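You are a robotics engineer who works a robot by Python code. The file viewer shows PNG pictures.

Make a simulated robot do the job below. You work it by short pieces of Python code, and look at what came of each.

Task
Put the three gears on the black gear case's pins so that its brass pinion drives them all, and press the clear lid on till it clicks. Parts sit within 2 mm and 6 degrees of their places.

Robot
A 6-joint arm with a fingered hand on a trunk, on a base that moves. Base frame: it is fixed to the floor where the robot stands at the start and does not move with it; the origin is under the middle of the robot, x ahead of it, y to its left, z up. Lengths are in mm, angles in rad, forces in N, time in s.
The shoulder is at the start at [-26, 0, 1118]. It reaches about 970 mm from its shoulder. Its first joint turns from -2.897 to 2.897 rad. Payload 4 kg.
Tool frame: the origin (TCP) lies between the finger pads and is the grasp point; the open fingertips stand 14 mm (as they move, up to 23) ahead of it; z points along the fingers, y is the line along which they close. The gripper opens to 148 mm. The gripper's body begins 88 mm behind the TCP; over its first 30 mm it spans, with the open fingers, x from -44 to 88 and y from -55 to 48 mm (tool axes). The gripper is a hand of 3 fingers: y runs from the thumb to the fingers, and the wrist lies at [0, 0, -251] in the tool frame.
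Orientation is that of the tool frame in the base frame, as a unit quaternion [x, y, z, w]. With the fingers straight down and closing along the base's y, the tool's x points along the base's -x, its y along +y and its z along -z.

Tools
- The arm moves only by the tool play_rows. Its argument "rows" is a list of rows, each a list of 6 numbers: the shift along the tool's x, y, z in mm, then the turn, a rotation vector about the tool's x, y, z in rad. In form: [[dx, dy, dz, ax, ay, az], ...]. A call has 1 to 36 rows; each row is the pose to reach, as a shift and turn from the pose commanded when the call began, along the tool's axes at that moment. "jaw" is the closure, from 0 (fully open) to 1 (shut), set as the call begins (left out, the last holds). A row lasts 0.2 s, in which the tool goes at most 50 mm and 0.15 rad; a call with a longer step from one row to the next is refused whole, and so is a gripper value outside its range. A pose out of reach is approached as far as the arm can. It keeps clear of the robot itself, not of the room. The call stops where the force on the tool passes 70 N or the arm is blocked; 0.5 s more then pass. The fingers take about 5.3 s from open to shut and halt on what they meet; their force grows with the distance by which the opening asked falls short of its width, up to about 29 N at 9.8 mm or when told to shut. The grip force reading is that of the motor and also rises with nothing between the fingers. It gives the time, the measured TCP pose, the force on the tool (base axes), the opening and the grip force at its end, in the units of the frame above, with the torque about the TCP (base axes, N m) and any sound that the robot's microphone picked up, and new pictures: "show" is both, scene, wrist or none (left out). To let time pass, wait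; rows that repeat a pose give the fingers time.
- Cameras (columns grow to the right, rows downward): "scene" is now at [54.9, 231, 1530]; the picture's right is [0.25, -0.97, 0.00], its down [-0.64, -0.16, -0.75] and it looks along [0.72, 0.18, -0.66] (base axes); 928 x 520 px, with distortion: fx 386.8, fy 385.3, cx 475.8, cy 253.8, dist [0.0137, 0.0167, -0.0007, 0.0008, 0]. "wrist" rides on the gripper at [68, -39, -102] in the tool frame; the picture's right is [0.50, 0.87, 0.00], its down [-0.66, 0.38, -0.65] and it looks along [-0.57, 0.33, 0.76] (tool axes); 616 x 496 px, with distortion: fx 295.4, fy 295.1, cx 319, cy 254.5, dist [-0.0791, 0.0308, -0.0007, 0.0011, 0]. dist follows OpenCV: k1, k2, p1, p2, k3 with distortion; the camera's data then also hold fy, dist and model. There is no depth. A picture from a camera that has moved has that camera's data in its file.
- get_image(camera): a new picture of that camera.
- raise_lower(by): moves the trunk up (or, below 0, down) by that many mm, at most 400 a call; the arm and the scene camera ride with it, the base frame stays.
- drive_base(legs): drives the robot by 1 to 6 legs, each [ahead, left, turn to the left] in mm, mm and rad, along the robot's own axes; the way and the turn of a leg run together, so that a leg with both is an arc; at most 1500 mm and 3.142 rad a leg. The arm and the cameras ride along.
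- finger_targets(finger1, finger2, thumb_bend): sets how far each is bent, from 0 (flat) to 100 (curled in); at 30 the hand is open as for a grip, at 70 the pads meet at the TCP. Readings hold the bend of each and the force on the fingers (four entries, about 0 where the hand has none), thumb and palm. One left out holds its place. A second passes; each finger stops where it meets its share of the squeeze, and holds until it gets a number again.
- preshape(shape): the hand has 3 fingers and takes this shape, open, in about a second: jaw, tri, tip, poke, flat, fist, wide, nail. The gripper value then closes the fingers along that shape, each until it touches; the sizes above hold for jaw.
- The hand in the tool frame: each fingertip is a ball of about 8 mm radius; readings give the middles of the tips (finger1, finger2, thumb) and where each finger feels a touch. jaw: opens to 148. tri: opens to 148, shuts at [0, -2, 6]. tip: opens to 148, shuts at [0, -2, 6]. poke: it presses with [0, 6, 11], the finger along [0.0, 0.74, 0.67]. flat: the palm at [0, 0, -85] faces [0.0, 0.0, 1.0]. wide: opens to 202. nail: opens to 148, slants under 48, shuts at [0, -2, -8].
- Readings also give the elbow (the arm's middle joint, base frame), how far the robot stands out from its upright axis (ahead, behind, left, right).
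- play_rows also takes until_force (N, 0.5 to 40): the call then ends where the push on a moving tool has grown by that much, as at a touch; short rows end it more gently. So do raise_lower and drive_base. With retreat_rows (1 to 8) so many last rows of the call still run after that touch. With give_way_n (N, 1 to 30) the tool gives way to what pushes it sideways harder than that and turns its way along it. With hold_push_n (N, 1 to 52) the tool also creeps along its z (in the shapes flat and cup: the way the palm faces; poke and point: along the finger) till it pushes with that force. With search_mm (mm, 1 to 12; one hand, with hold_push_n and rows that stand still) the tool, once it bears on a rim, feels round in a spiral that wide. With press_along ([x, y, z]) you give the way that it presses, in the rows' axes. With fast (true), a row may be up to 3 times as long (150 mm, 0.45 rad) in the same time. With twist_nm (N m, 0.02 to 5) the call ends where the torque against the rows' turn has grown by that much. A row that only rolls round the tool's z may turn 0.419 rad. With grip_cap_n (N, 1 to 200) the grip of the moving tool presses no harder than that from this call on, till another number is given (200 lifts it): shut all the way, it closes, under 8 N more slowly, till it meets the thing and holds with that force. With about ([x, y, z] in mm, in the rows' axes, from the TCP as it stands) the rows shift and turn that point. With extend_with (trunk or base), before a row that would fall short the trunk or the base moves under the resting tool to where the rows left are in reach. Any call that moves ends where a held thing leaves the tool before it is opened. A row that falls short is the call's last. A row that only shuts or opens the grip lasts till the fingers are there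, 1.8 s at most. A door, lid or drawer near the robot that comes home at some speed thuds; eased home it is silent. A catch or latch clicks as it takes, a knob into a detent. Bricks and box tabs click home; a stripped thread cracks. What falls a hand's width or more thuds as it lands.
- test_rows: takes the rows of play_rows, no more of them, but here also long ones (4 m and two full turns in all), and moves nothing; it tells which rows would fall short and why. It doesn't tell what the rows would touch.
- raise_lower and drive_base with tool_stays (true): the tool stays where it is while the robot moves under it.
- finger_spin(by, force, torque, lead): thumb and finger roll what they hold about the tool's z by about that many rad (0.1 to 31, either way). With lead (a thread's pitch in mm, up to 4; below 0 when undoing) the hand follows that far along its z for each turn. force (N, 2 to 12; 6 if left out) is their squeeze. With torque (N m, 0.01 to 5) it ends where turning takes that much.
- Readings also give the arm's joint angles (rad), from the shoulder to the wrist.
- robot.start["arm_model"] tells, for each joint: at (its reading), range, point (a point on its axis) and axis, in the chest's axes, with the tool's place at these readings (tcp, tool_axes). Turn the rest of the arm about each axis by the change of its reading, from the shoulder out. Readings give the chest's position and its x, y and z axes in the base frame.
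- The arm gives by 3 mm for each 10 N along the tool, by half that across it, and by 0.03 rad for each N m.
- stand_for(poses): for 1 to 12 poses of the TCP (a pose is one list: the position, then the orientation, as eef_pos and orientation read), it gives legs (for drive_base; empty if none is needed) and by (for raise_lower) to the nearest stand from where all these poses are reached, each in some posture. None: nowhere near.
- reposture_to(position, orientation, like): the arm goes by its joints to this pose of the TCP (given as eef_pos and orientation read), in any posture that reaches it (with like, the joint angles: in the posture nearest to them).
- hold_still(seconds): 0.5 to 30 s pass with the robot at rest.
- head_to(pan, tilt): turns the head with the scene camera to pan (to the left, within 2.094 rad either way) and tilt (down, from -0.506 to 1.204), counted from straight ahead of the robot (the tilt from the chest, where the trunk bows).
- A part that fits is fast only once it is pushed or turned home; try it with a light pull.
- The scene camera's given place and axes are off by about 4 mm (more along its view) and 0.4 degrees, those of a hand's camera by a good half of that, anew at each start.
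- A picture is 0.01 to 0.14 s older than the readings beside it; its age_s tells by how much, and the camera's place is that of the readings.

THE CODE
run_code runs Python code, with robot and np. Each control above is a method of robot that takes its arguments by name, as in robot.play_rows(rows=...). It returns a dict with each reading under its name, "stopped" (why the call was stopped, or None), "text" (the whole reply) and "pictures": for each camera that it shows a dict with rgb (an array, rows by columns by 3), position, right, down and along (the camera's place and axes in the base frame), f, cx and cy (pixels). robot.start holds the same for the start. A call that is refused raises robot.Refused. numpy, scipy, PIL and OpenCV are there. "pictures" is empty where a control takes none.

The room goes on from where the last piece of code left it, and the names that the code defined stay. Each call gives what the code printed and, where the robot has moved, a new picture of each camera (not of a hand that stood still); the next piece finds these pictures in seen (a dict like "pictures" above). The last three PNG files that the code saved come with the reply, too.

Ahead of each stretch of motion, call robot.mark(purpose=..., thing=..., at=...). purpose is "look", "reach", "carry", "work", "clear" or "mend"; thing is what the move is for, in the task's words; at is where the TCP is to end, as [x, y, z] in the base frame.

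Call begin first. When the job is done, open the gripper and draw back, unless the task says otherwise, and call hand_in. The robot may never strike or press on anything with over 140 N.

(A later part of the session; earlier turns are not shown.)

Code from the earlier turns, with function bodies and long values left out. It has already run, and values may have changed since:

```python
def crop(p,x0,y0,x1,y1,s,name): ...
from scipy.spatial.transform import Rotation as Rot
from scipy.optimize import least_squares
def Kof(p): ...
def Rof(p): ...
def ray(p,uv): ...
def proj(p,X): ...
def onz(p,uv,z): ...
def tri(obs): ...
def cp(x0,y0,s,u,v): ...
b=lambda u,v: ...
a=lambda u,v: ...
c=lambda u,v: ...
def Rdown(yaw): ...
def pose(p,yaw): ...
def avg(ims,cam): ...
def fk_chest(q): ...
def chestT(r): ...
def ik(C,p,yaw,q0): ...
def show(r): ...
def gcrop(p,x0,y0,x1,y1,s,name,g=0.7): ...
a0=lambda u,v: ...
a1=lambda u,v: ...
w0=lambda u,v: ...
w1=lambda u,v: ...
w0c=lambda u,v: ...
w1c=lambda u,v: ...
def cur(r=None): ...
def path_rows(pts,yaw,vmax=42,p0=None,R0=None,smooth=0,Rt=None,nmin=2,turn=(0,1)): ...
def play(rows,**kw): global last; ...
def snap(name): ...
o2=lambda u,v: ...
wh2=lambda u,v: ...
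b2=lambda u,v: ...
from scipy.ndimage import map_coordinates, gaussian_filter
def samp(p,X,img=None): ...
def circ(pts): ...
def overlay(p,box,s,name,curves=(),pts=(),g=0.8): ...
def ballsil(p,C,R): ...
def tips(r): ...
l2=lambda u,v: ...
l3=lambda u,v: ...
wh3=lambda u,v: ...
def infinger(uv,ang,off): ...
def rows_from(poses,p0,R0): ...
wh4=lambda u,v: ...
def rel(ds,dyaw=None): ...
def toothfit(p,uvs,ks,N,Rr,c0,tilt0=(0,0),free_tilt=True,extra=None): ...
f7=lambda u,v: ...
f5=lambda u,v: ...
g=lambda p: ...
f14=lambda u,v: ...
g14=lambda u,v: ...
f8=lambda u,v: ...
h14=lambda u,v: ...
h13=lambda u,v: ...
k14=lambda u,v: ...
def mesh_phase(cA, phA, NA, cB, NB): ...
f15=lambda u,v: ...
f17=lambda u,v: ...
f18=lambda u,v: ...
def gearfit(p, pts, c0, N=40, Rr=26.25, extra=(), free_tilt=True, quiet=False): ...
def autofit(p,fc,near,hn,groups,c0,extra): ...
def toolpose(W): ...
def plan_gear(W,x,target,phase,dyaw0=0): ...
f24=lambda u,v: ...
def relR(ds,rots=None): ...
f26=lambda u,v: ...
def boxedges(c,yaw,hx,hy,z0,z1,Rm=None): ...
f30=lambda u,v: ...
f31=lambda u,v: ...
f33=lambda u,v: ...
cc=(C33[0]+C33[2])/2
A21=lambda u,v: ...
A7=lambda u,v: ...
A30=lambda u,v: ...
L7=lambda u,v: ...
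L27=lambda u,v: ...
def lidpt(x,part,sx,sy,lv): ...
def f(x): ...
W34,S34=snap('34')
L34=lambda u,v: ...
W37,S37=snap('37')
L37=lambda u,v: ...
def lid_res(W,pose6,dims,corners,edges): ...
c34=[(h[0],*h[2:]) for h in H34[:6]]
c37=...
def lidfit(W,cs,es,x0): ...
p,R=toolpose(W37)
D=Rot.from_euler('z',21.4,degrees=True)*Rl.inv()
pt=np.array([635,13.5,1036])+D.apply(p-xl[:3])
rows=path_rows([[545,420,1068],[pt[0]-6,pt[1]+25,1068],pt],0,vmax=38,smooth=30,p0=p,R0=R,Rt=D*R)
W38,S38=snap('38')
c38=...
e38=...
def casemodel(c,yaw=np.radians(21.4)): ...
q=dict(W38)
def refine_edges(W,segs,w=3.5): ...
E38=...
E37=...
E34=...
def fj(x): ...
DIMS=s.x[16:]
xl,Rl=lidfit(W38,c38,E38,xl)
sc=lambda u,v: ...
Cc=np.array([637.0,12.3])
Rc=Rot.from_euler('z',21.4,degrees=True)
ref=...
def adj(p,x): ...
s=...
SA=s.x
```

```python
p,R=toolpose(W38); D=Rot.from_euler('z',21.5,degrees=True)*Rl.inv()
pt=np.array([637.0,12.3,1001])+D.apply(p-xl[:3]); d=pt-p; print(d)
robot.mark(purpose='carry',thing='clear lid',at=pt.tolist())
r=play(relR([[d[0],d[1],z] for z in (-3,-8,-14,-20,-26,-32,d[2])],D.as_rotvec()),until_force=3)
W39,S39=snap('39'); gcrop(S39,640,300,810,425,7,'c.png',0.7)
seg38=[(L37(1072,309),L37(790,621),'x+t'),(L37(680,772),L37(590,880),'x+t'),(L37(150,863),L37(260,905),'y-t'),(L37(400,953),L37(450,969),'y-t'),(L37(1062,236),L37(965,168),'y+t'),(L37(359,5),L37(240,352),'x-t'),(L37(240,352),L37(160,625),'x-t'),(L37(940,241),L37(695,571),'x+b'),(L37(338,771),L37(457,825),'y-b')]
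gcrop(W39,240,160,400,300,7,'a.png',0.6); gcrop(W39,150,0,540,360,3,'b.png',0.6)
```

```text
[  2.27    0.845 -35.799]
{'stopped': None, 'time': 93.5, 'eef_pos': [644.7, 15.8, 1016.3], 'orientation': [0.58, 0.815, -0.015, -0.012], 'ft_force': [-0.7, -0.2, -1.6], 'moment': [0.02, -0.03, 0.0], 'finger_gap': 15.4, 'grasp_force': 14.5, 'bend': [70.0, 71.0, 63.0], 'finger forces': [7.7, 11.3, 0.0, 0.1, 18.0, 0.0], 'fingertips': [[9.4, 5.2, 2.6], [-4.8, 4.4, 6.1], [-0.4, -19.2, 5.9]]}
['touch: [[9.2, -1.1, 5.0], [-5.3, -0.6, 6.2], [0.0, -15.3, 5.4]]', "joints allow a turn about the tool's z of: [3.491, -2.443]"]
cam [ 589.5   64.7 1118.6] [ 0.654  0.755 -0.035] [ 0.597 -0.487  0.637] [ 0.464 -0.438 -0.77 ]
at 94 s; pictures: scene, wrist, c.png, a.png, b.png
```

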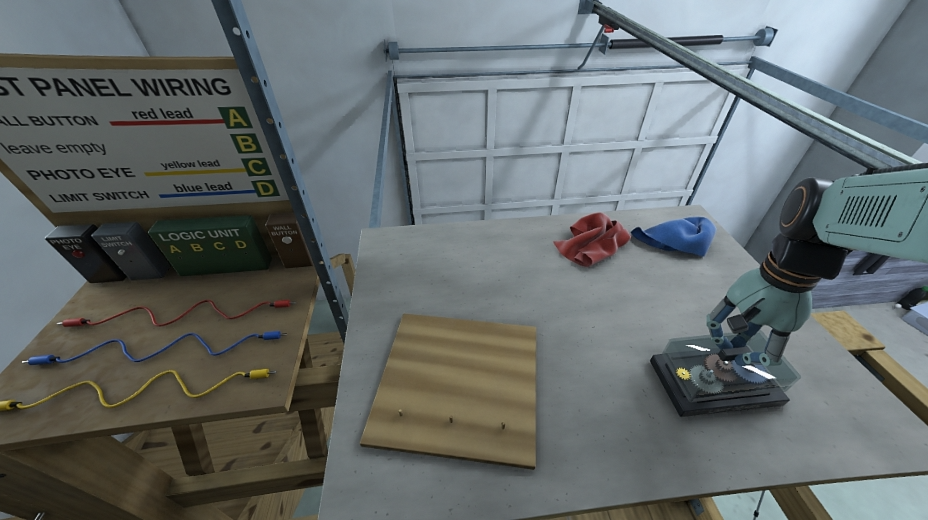

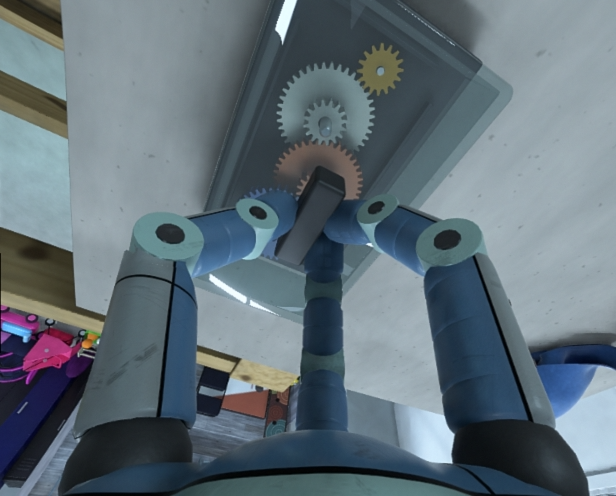

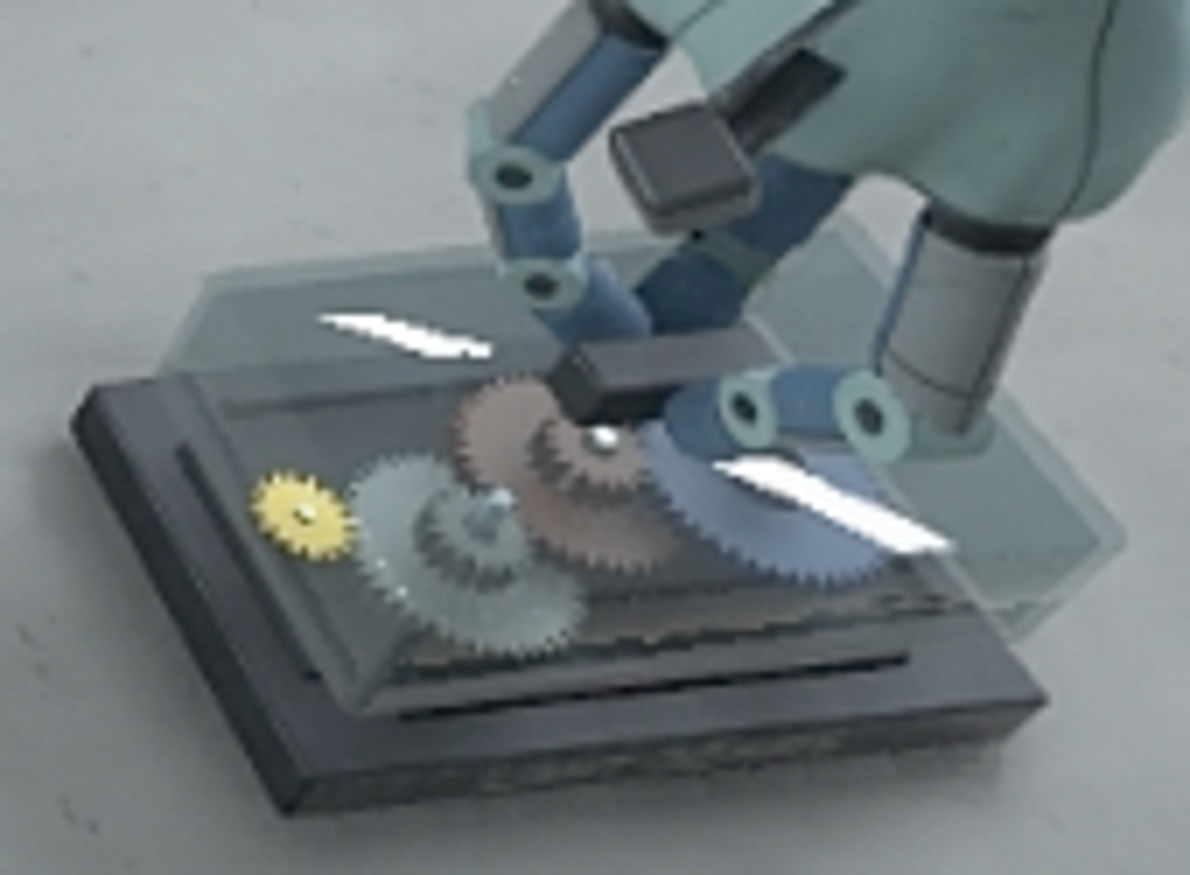

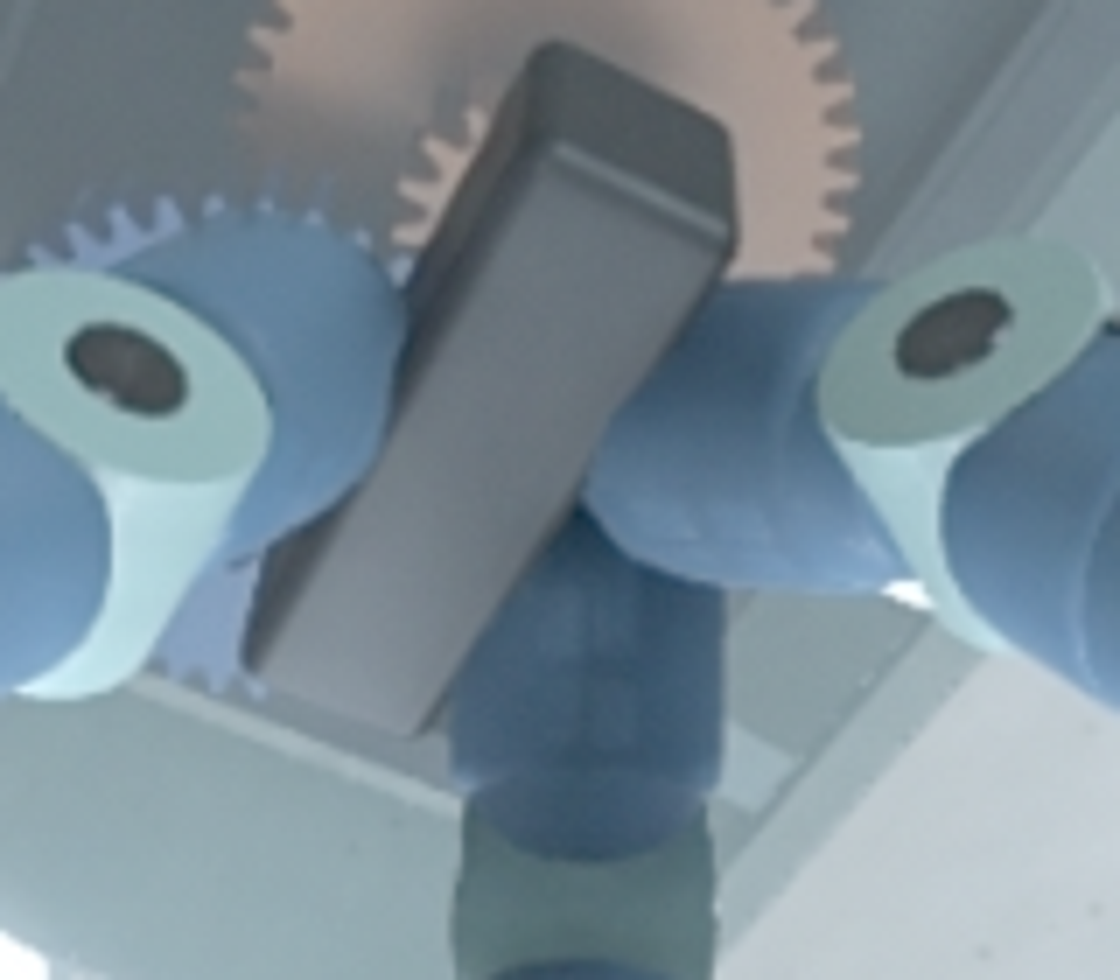

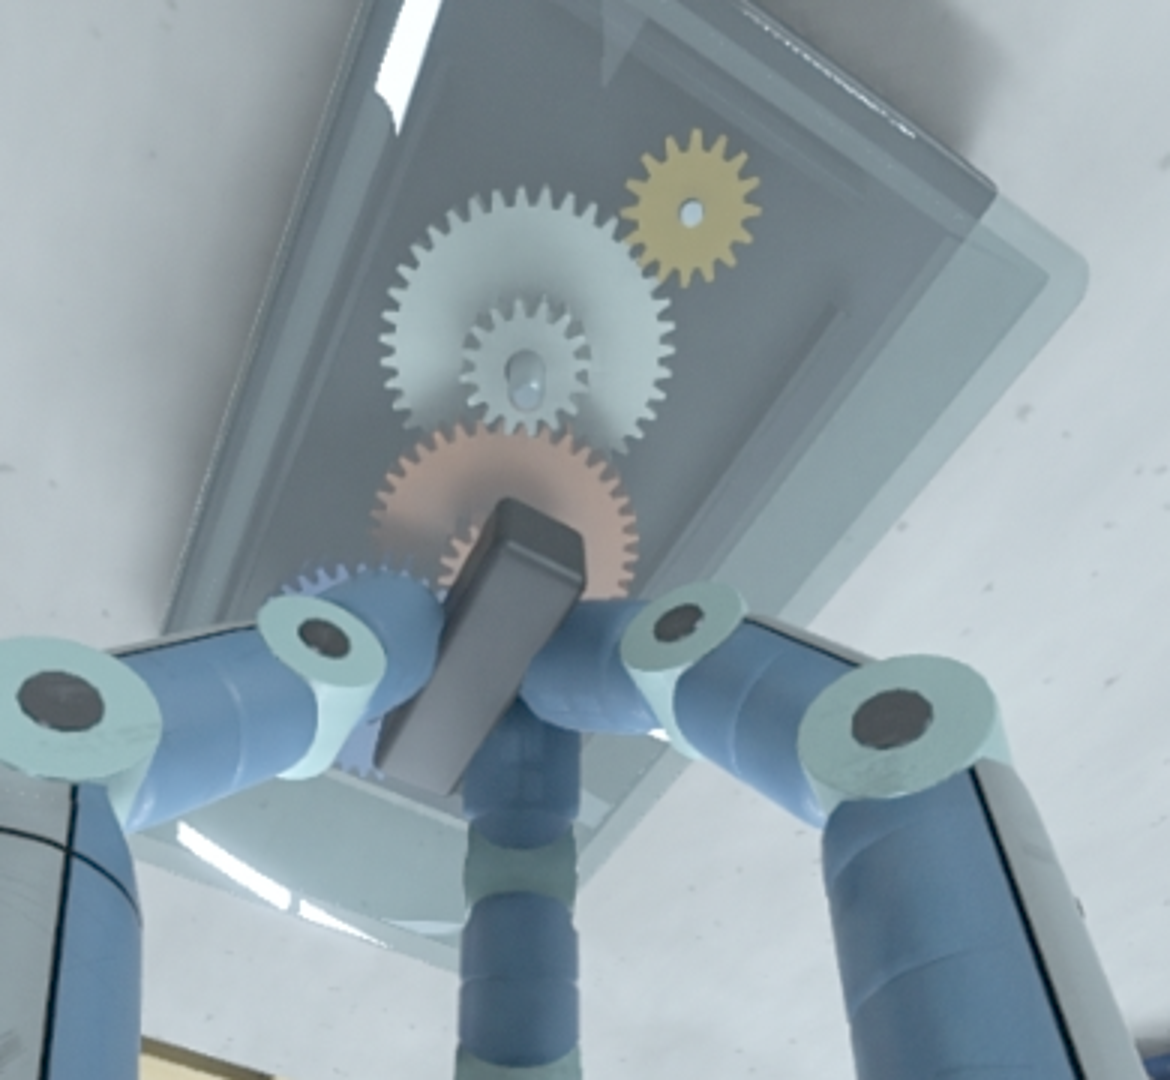

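```python
xl,Rl=lidfit(W39,c38,E38,xl+[2,1,-35,0,0,0])
p1=onz(W39,L37(527,395),975.5); sh=onz(W39,L37(691,213),955.3); FL=onz(W39,L37(1000,189),945.3)
print(p1,sh,FL); print('case centre',p1[:2]+[15.7,-23.1],sh[:2]+[16.6,-57.9],FL[:2]-[16.28,98.78])
overlay(adj(S39,SA),(640,300,830,425),7,'a.png',boxedges(xl[:3],0,DIMS[0],DIMS[1],-44,0,Rl))
```

```text
top centre [ 636.86    12.057 1000.607] tilt,yaw deg [-0.089  0.105 21.536] bottom [636.779  11.989 956.632] 
res [-0.5 -0.9  0.4 -0.3  0.2 -0.9 -1.7  0.8  0.5  0.6 -0.  -1.  -0.1 -0.1 -0.1 -0.1 -0.1 -0.  -0.2 -0.2 -0.3 -1.1 -0.1  0.2  0.3 -0.3 -0.2 -0.1 -0.2 -0.1 -0.2
 -0.   0.  -0.  -0.   0.1 -0.   0.3  0.2  0.2 -0.1 -0.1  0.  -0.1 -0.1  0.  -0.1 -0.   0.1 -0.  -0.   0.1  0.2  0.2]
[620.619  35.083 975.5  ] [619.866  69.53  955.3  ] [651.642 111.446 945.3  ]
case centre [636.319  11.983] [636.466  11.63 ] [635.362  12.666]
at 94 s; pictures: a.png
```

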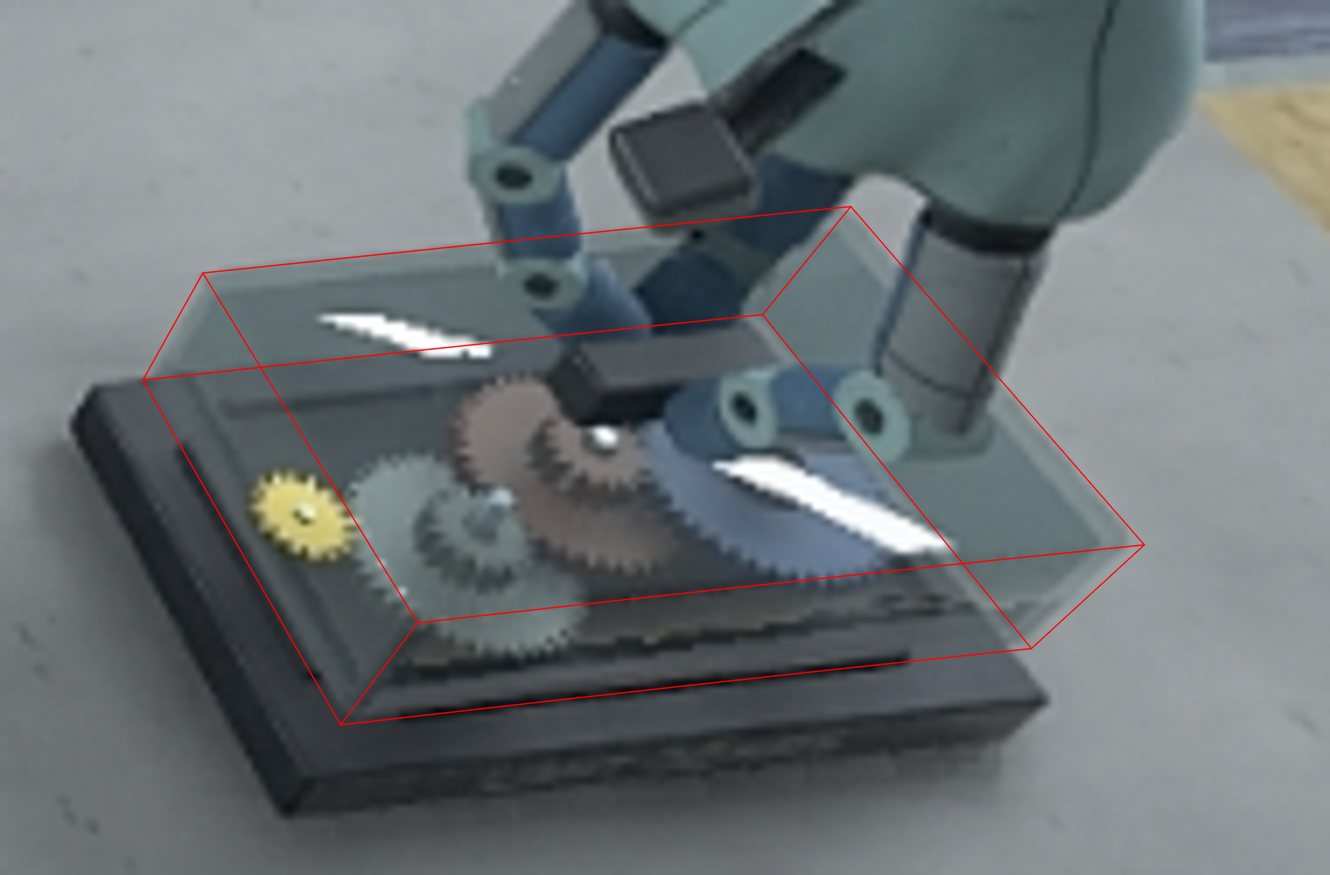

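```python
robot.mark(purpose='carry',thing='clear lid',at=[644.2,15.8,1005])
r=play(relR([[-0.5,0,-z] for z in (2,4,6,7.5,9,10.5,12,13.5,15,16.5)]),until_force=6)
W40,S40=snap('40'); gcrop(S40,640,300,810,425,7,'c.png',0.7); gcrop(W40,150,0,540,360,3,'b.png',0.6)
```

```text
{'stopped': "stopped in row 10: the force on the tool changed by as much as was asked; the commanded pose now lies on the row's line, as far along as the tool got", 'time': 96.0, 'eef_pos': [645.2, 14.6, 1004.2], 'orientation': [0.58, 0.815, -0.015, -0.012], 'ft_force': [-0.8, 0.3, 0.9], 'moment': [0.03, 0.01, -0.01], 'finger_gap': 15.9, 'grasp_force': 14.3, 'bend': [70.0, 71.0, 63.0], 'finger forces': [7.9, 11.6, 0.0, 0.0, 18.5, 0.0], 'fingertips': [[9.4, 5.2, 2.6], [-5.3, 4.8, 4.8], [-0.4, -19.2, 5.9]]}
['touch: [[8.1, -0.5, 4.8], [-4.7, -0.3, 5.8], [0.5, -15.4, 4.6]]', "joints allow a turn about the tool's z of: [3.491, -2.443]", "stopped in row 10: the force on the tool changed by as much as was asked; the commanded pose now lies on the row's line, as far along as the tool got"]
cam [ 588.8   65.6 1107. ] [ 0.655  0.755 -0.033] [ 0.596 -0.489  0.637] [ 0.464 -0.437 -0.77 ]
at 96 s; pictures: scene, wrist, c.png, b.png
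```

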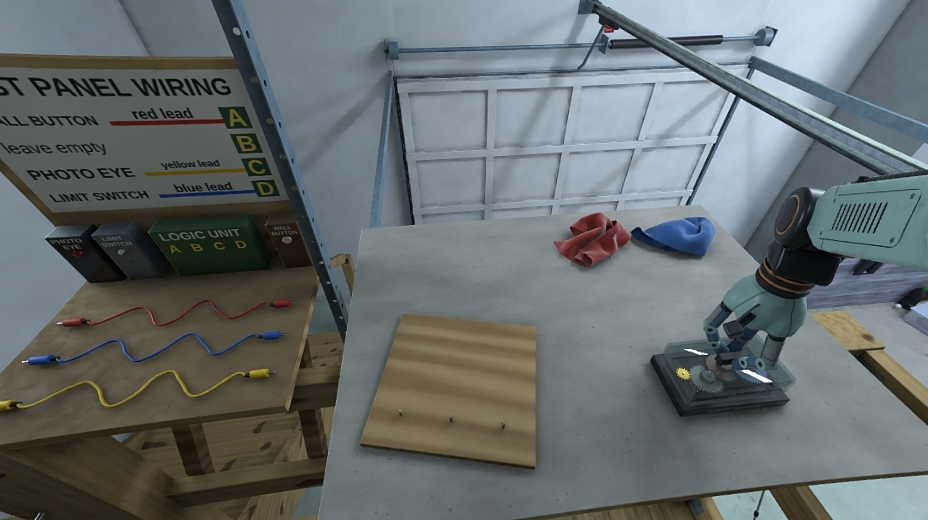

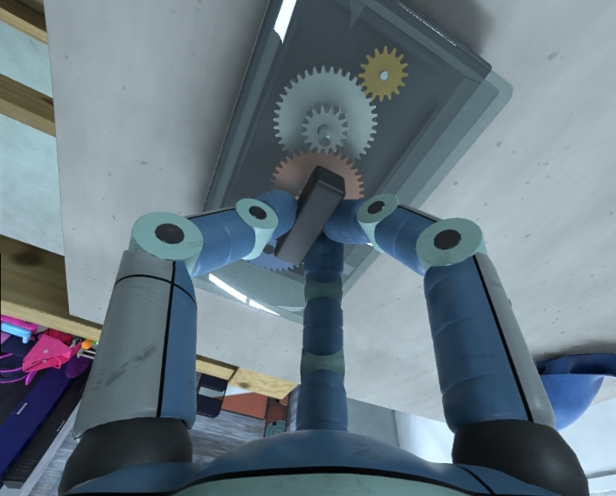

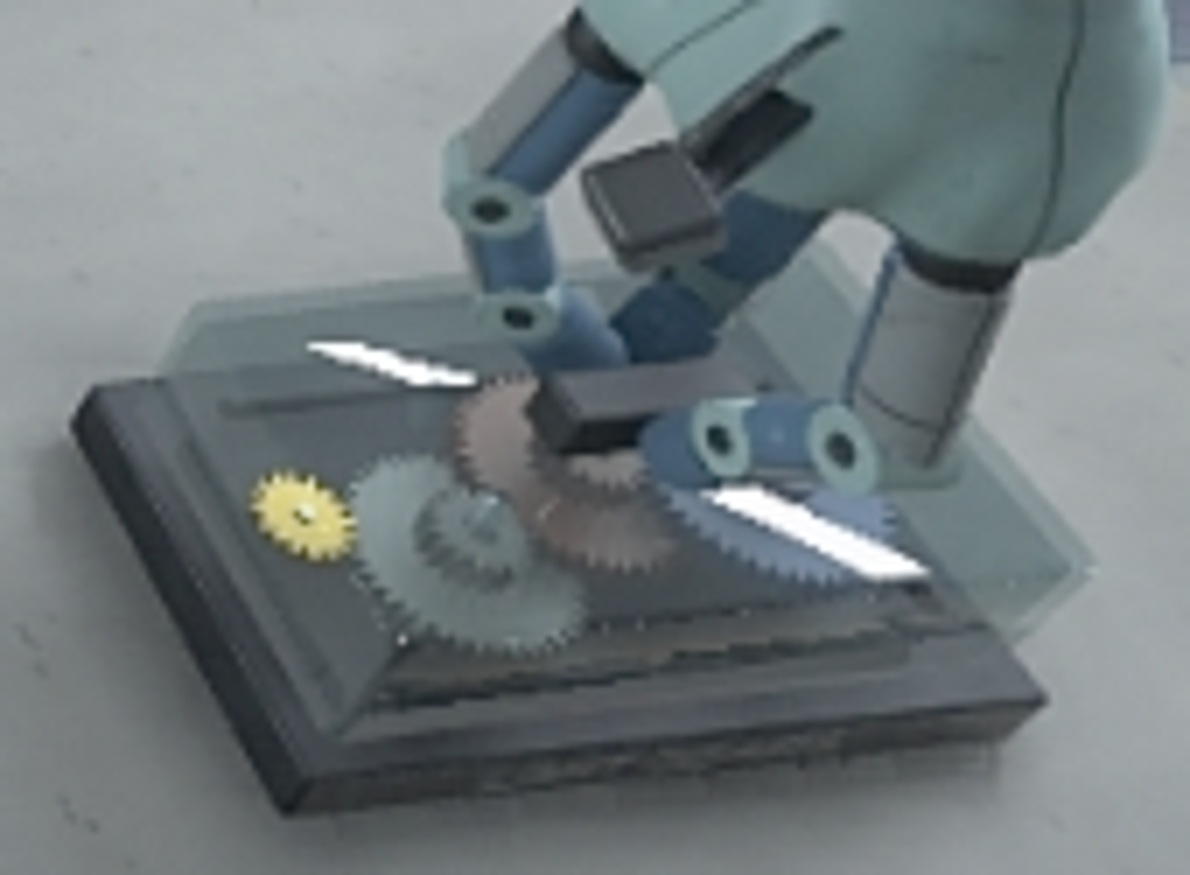

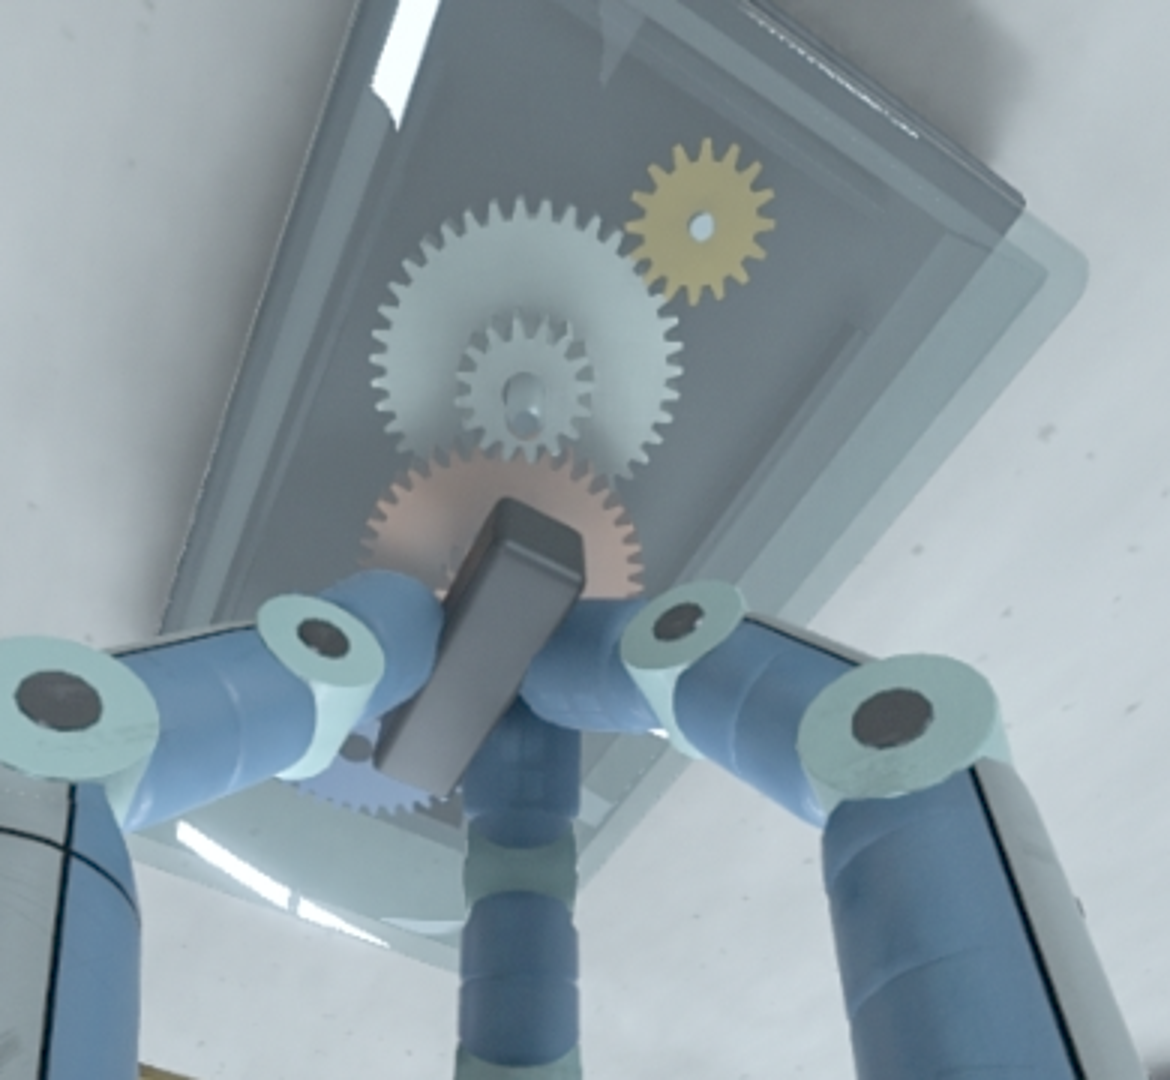

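```python
robot.mark(purpose='work',thing='clear lid',at=[645,14.6,1002])
down=cur()[1].inv().apply([0,0,-1]).tolist()
r=play([[0]*6]*8,hold_push_n=20,press_along=down)
W41,S41=snap('41'); gcrop(W41,150,0,540,360,3,'b.png',0.6)
```

```text
{'stopped': None, 'time': 97.7, 'eef_pos': [644.7, 16.1, 1001.3], 'orientation': [0.581, 0.814, -0.013, -0.013], 'ft_force': [0.4, -3.2, 18.3], 'moment': [-0.1, 0.07, -0.06], 'finger_gap': 16.8, 'grasp_force': 13.7, 'bend': [70.0, 71.0, 63.0], 'finger forces': [9.3, 19.0, 0.0, 0.0, 17.7, 0.1], 'fingertips': [[7.8, 5.0, 2.9], [-3.7, 4.8, 4.9], [-0.3, -18.8, 5.4]]}
['mean force: [0.48, -1.46, 14.73]', 'touch: [[5.6, 2.4, 3.8], [-1.6, 2.0, 6.8], [0.0, -15.5, 6.5]]', "joints allow a turn about the tool's z of: [3.491, -2.443]", 'heard: snap']
cam [ 589.3   65.2 1104.3] [ 0.656  0.754 -0.029] [ 0.593 -0.492  0.637] [ 0.466 -0.435 -0.77 ]
at 98 s; pictures: scene, wrist, b.png
```

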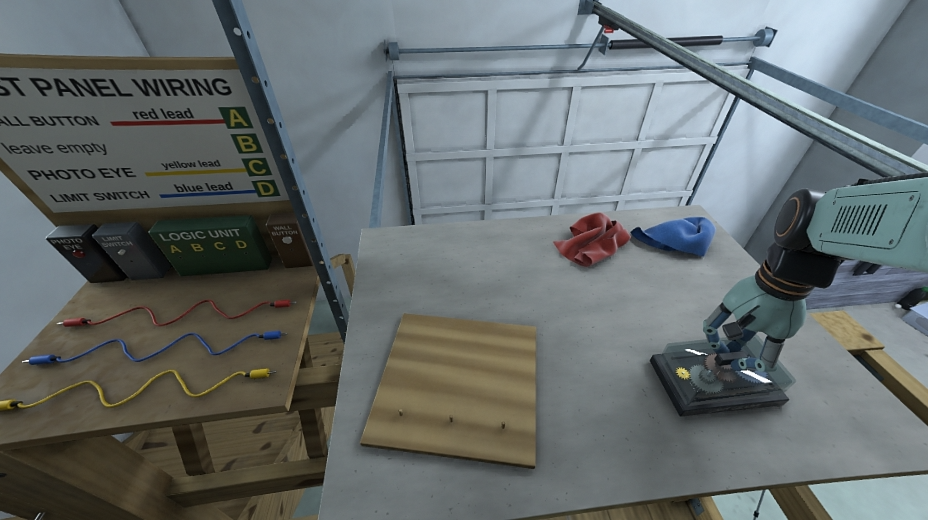

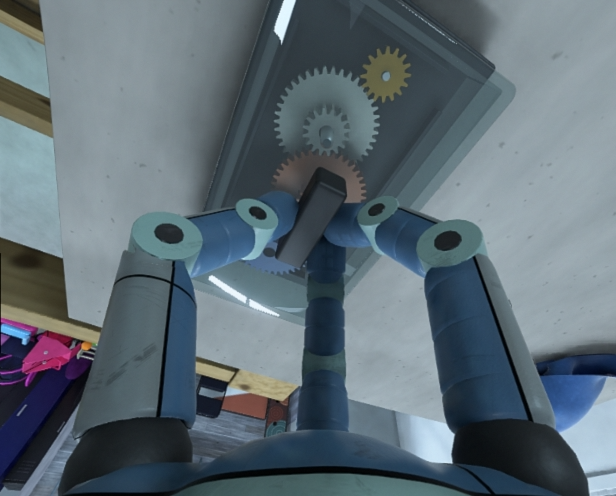

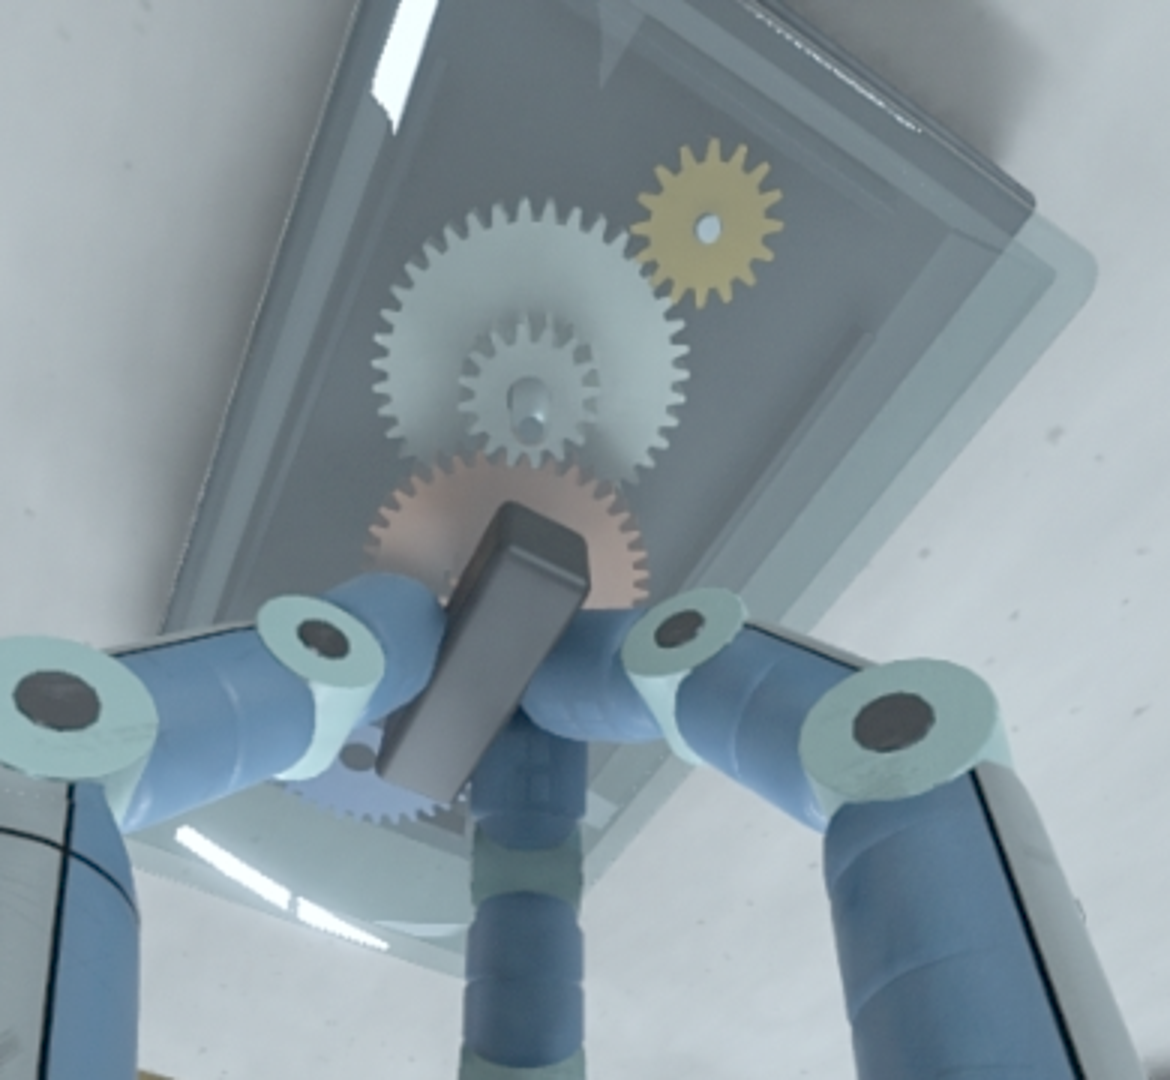

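```python
robot.mark(purpose='work',thing='clear lid',at=[645,15,1005])
r=play(relR([[0,0,z] for z in (3,6,8,8,8,8)]))
for i in range(3):
    fz=r['mean force'][2]
    if fz<-3.2 or r['eef_pos'][2]>1008: break
    dz=float(np.clip((fz+4.5)*0.4,0.8,2.5))
    r=play(relR([[0,0,dz]]*4))
W42,S42=snap('42'); gcrop(W42,150,0,540,360,3,'b.png',0.6)
```

```text
{'stopped': None, 'time': 99.0, 'eef_pos': [644.5, 13.7, 1002.3], 'orientation': [0.581, 0.814, -0.013, -0.014], 'ft_force': [0.5, -2.2, 2.7], 'moment': [-0.07, 0.05, -0.02], 'finger_gap': 16.3, 'grasp_force': 13.8, 'bend': [70.0, 71.0, 63.0], 'finger forces': [9.3, 12.0, 0.1, 0.0, 14.3, 0.1], 'fingertips': [[7.8, 5.0, 2.9], [-4.4, 6.1, 4.9], [-0.3, -18.8, 5.4]]}
['mean force: [0.45, -2.28, 2.19]', 'touch: [[5.9, 1.5, 3.2], [-2.0, 2.0, 4.5], [0.0, -14.3, 4.4]]', "joints allow a turn about the tool's z of: [3.491, -2.443]"]
{'stopped': None, 'time': 99.9, 'eef_pos': [645.0, 14.6, 1002.6], 'orientation': [0.581, 0.814, -0.013, -0.014], 'ft_force': [-1.6, -1.8, -3.2], 'moment': [-0.04, 0.0, -0.02], 'finger_gap': 16.0, 'grasp_force': 14.0, 'bend': [70.0, 71.0, 63.0], 'finger forces': [8.2, 10.1, 0.0, 0.1, 13.7, 0.0], 'fingertips': [[7.8, 5.0, 2.9], [-4.4, 6.1, 4.9], [0.4, -18.9, 6.2]]}
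['mean force: [-2.26, -0.91, -3.58]', 'touch: [[6.0, 2.4, 4.0], [-2.0, 2.3, 4.8], [0.7, -13.5, 5.4]]', "joints allow a turn about the tool's z of: [3.491, -2.443]"]
cam [ 588.8   64.3 1107.6] [ 0.655  0.755 -0.03 ] [ 0.596 -0.492  0.634] [ 0.464 -0.433 -0.773]
at 100 s; pictures: scene, wrist, b.png
```

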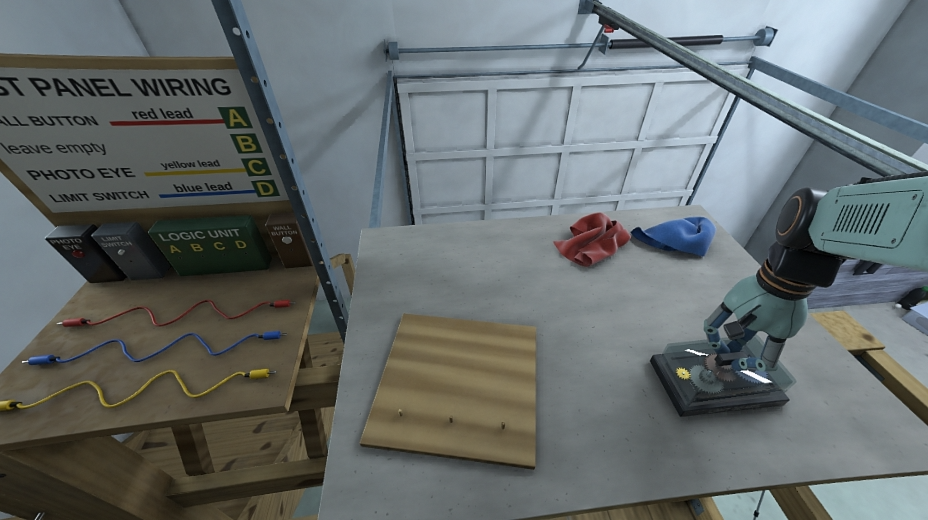

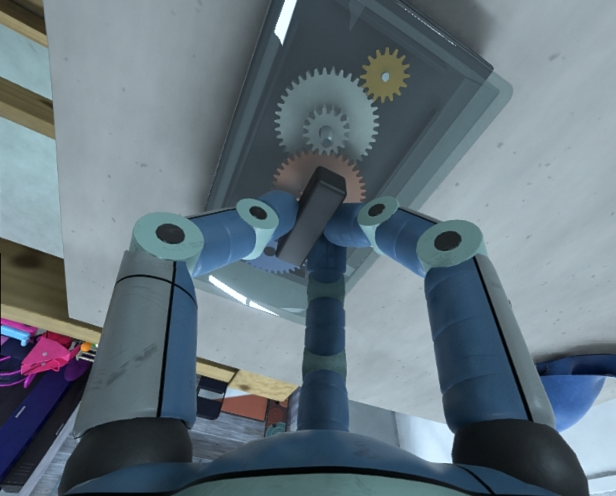

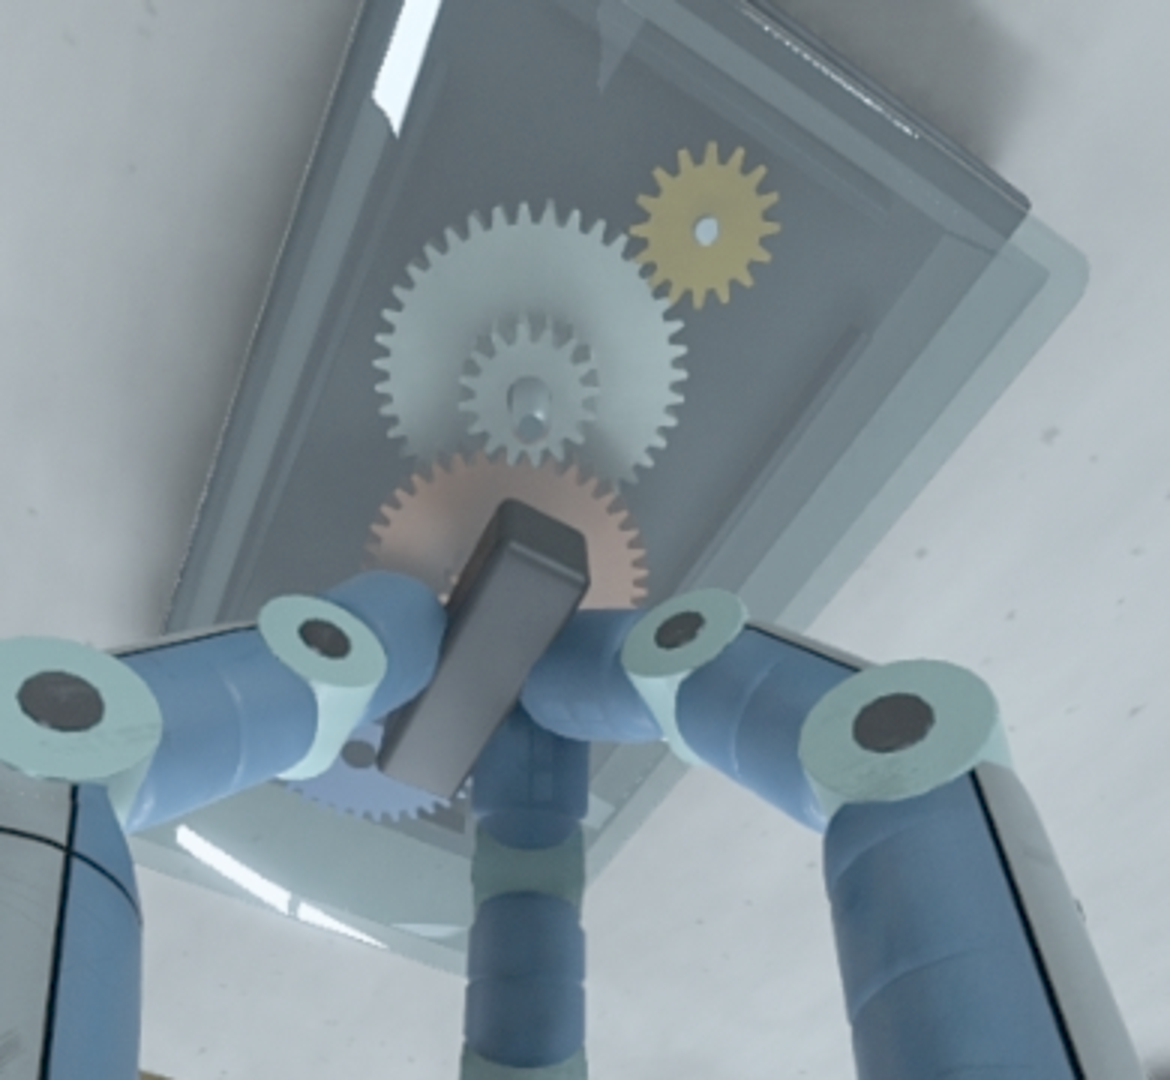

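```python
robot.mark(purpose='clear',thing='clear lid',at=[630,14,1150])
r=play(relR([[0,0,-1.0]]*6),jaw=0.68)
assert max(r['finger forces'])<2.5
r=play(path_rows([[645,14.5,1050],[630,14,1150]],np.radians(-71),vmax=35,smooth=25,turn=(0.25,1)),jaw=0.3)
W43,S43=snap('43'); gcrop(W43,200,0,470,220,4,'b.png',0.6); gcrop(S43,640,300,810,425,7,'c.png',0.7)
overlay(adj(S43,SA),(640,300,830,425),7,'a.png',boxedges([637,12.3],np.radians(21.4),DIMS[0],DIMS[1],945.3,989.3))
```

```text
{'stopped': None, 'time': 101.6, 'eef_pos': [646.2, 16.7, 1004.2], 'orientation': [0.581, 0.814, -0.012, -0.014], 'ft_force': [0.2, -0.4, 2.6], 'moment': [-0.02, 0.0, 0.01], 'finger_gap': 48.2, 'grasp_force': 0.0, 'bend': [58.0, 58.0, 57.0], 'finger forces': [0.8, 1.1, 0.0, 0.1, 0.1, 0.1], 'fingertips': [[26.7, 15.0, 6.3], [-27.5, 15.8, 6.0], [-0.3, -32.2, 5.5]]}
['mean force: [-0.24, -0.17, 0.86]', 'touch: [[24.9, 18.9, 15.0], [-25.7, 15.0, 15.0], -]', "joints allow a turn about the tool's z of: [3.491, -2.443]"]
{'stopped': None, 'time': 103.3, 'eef_pos': [629.3, 15.0, 1148.8], 'orientation': [0.58, 0.815, -0.002, 0.002], 'ft_force': [0.8, -0.6, -0.4], 'moment': [-0.02, 0.01, 0.01], 'finger_gap': 102.3, 'grasp_force': 0.0, 'bend': [42.0, 42.0, 43.0], 'finger forces': [0.1, 0.0, 0.0, 0.0, 0.0, 0.0], 'fingertips': [[51.8, 29.7, 6.0], [-52.4, 29.8, 6.5], [0.4, -59.9, 5.8]]}
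["joints allow a turn about the tool's z of: [3.491, -2.443]"]
cam [ 568.6   64.3 1251.1] [ 0.654  0.756 -0.006] [ 0.573 -0.491  0.656] [ 0.493 -0.432 -0.755]
at 103 s; pictures: scene, wrist, b.png, c.png, a.png
```

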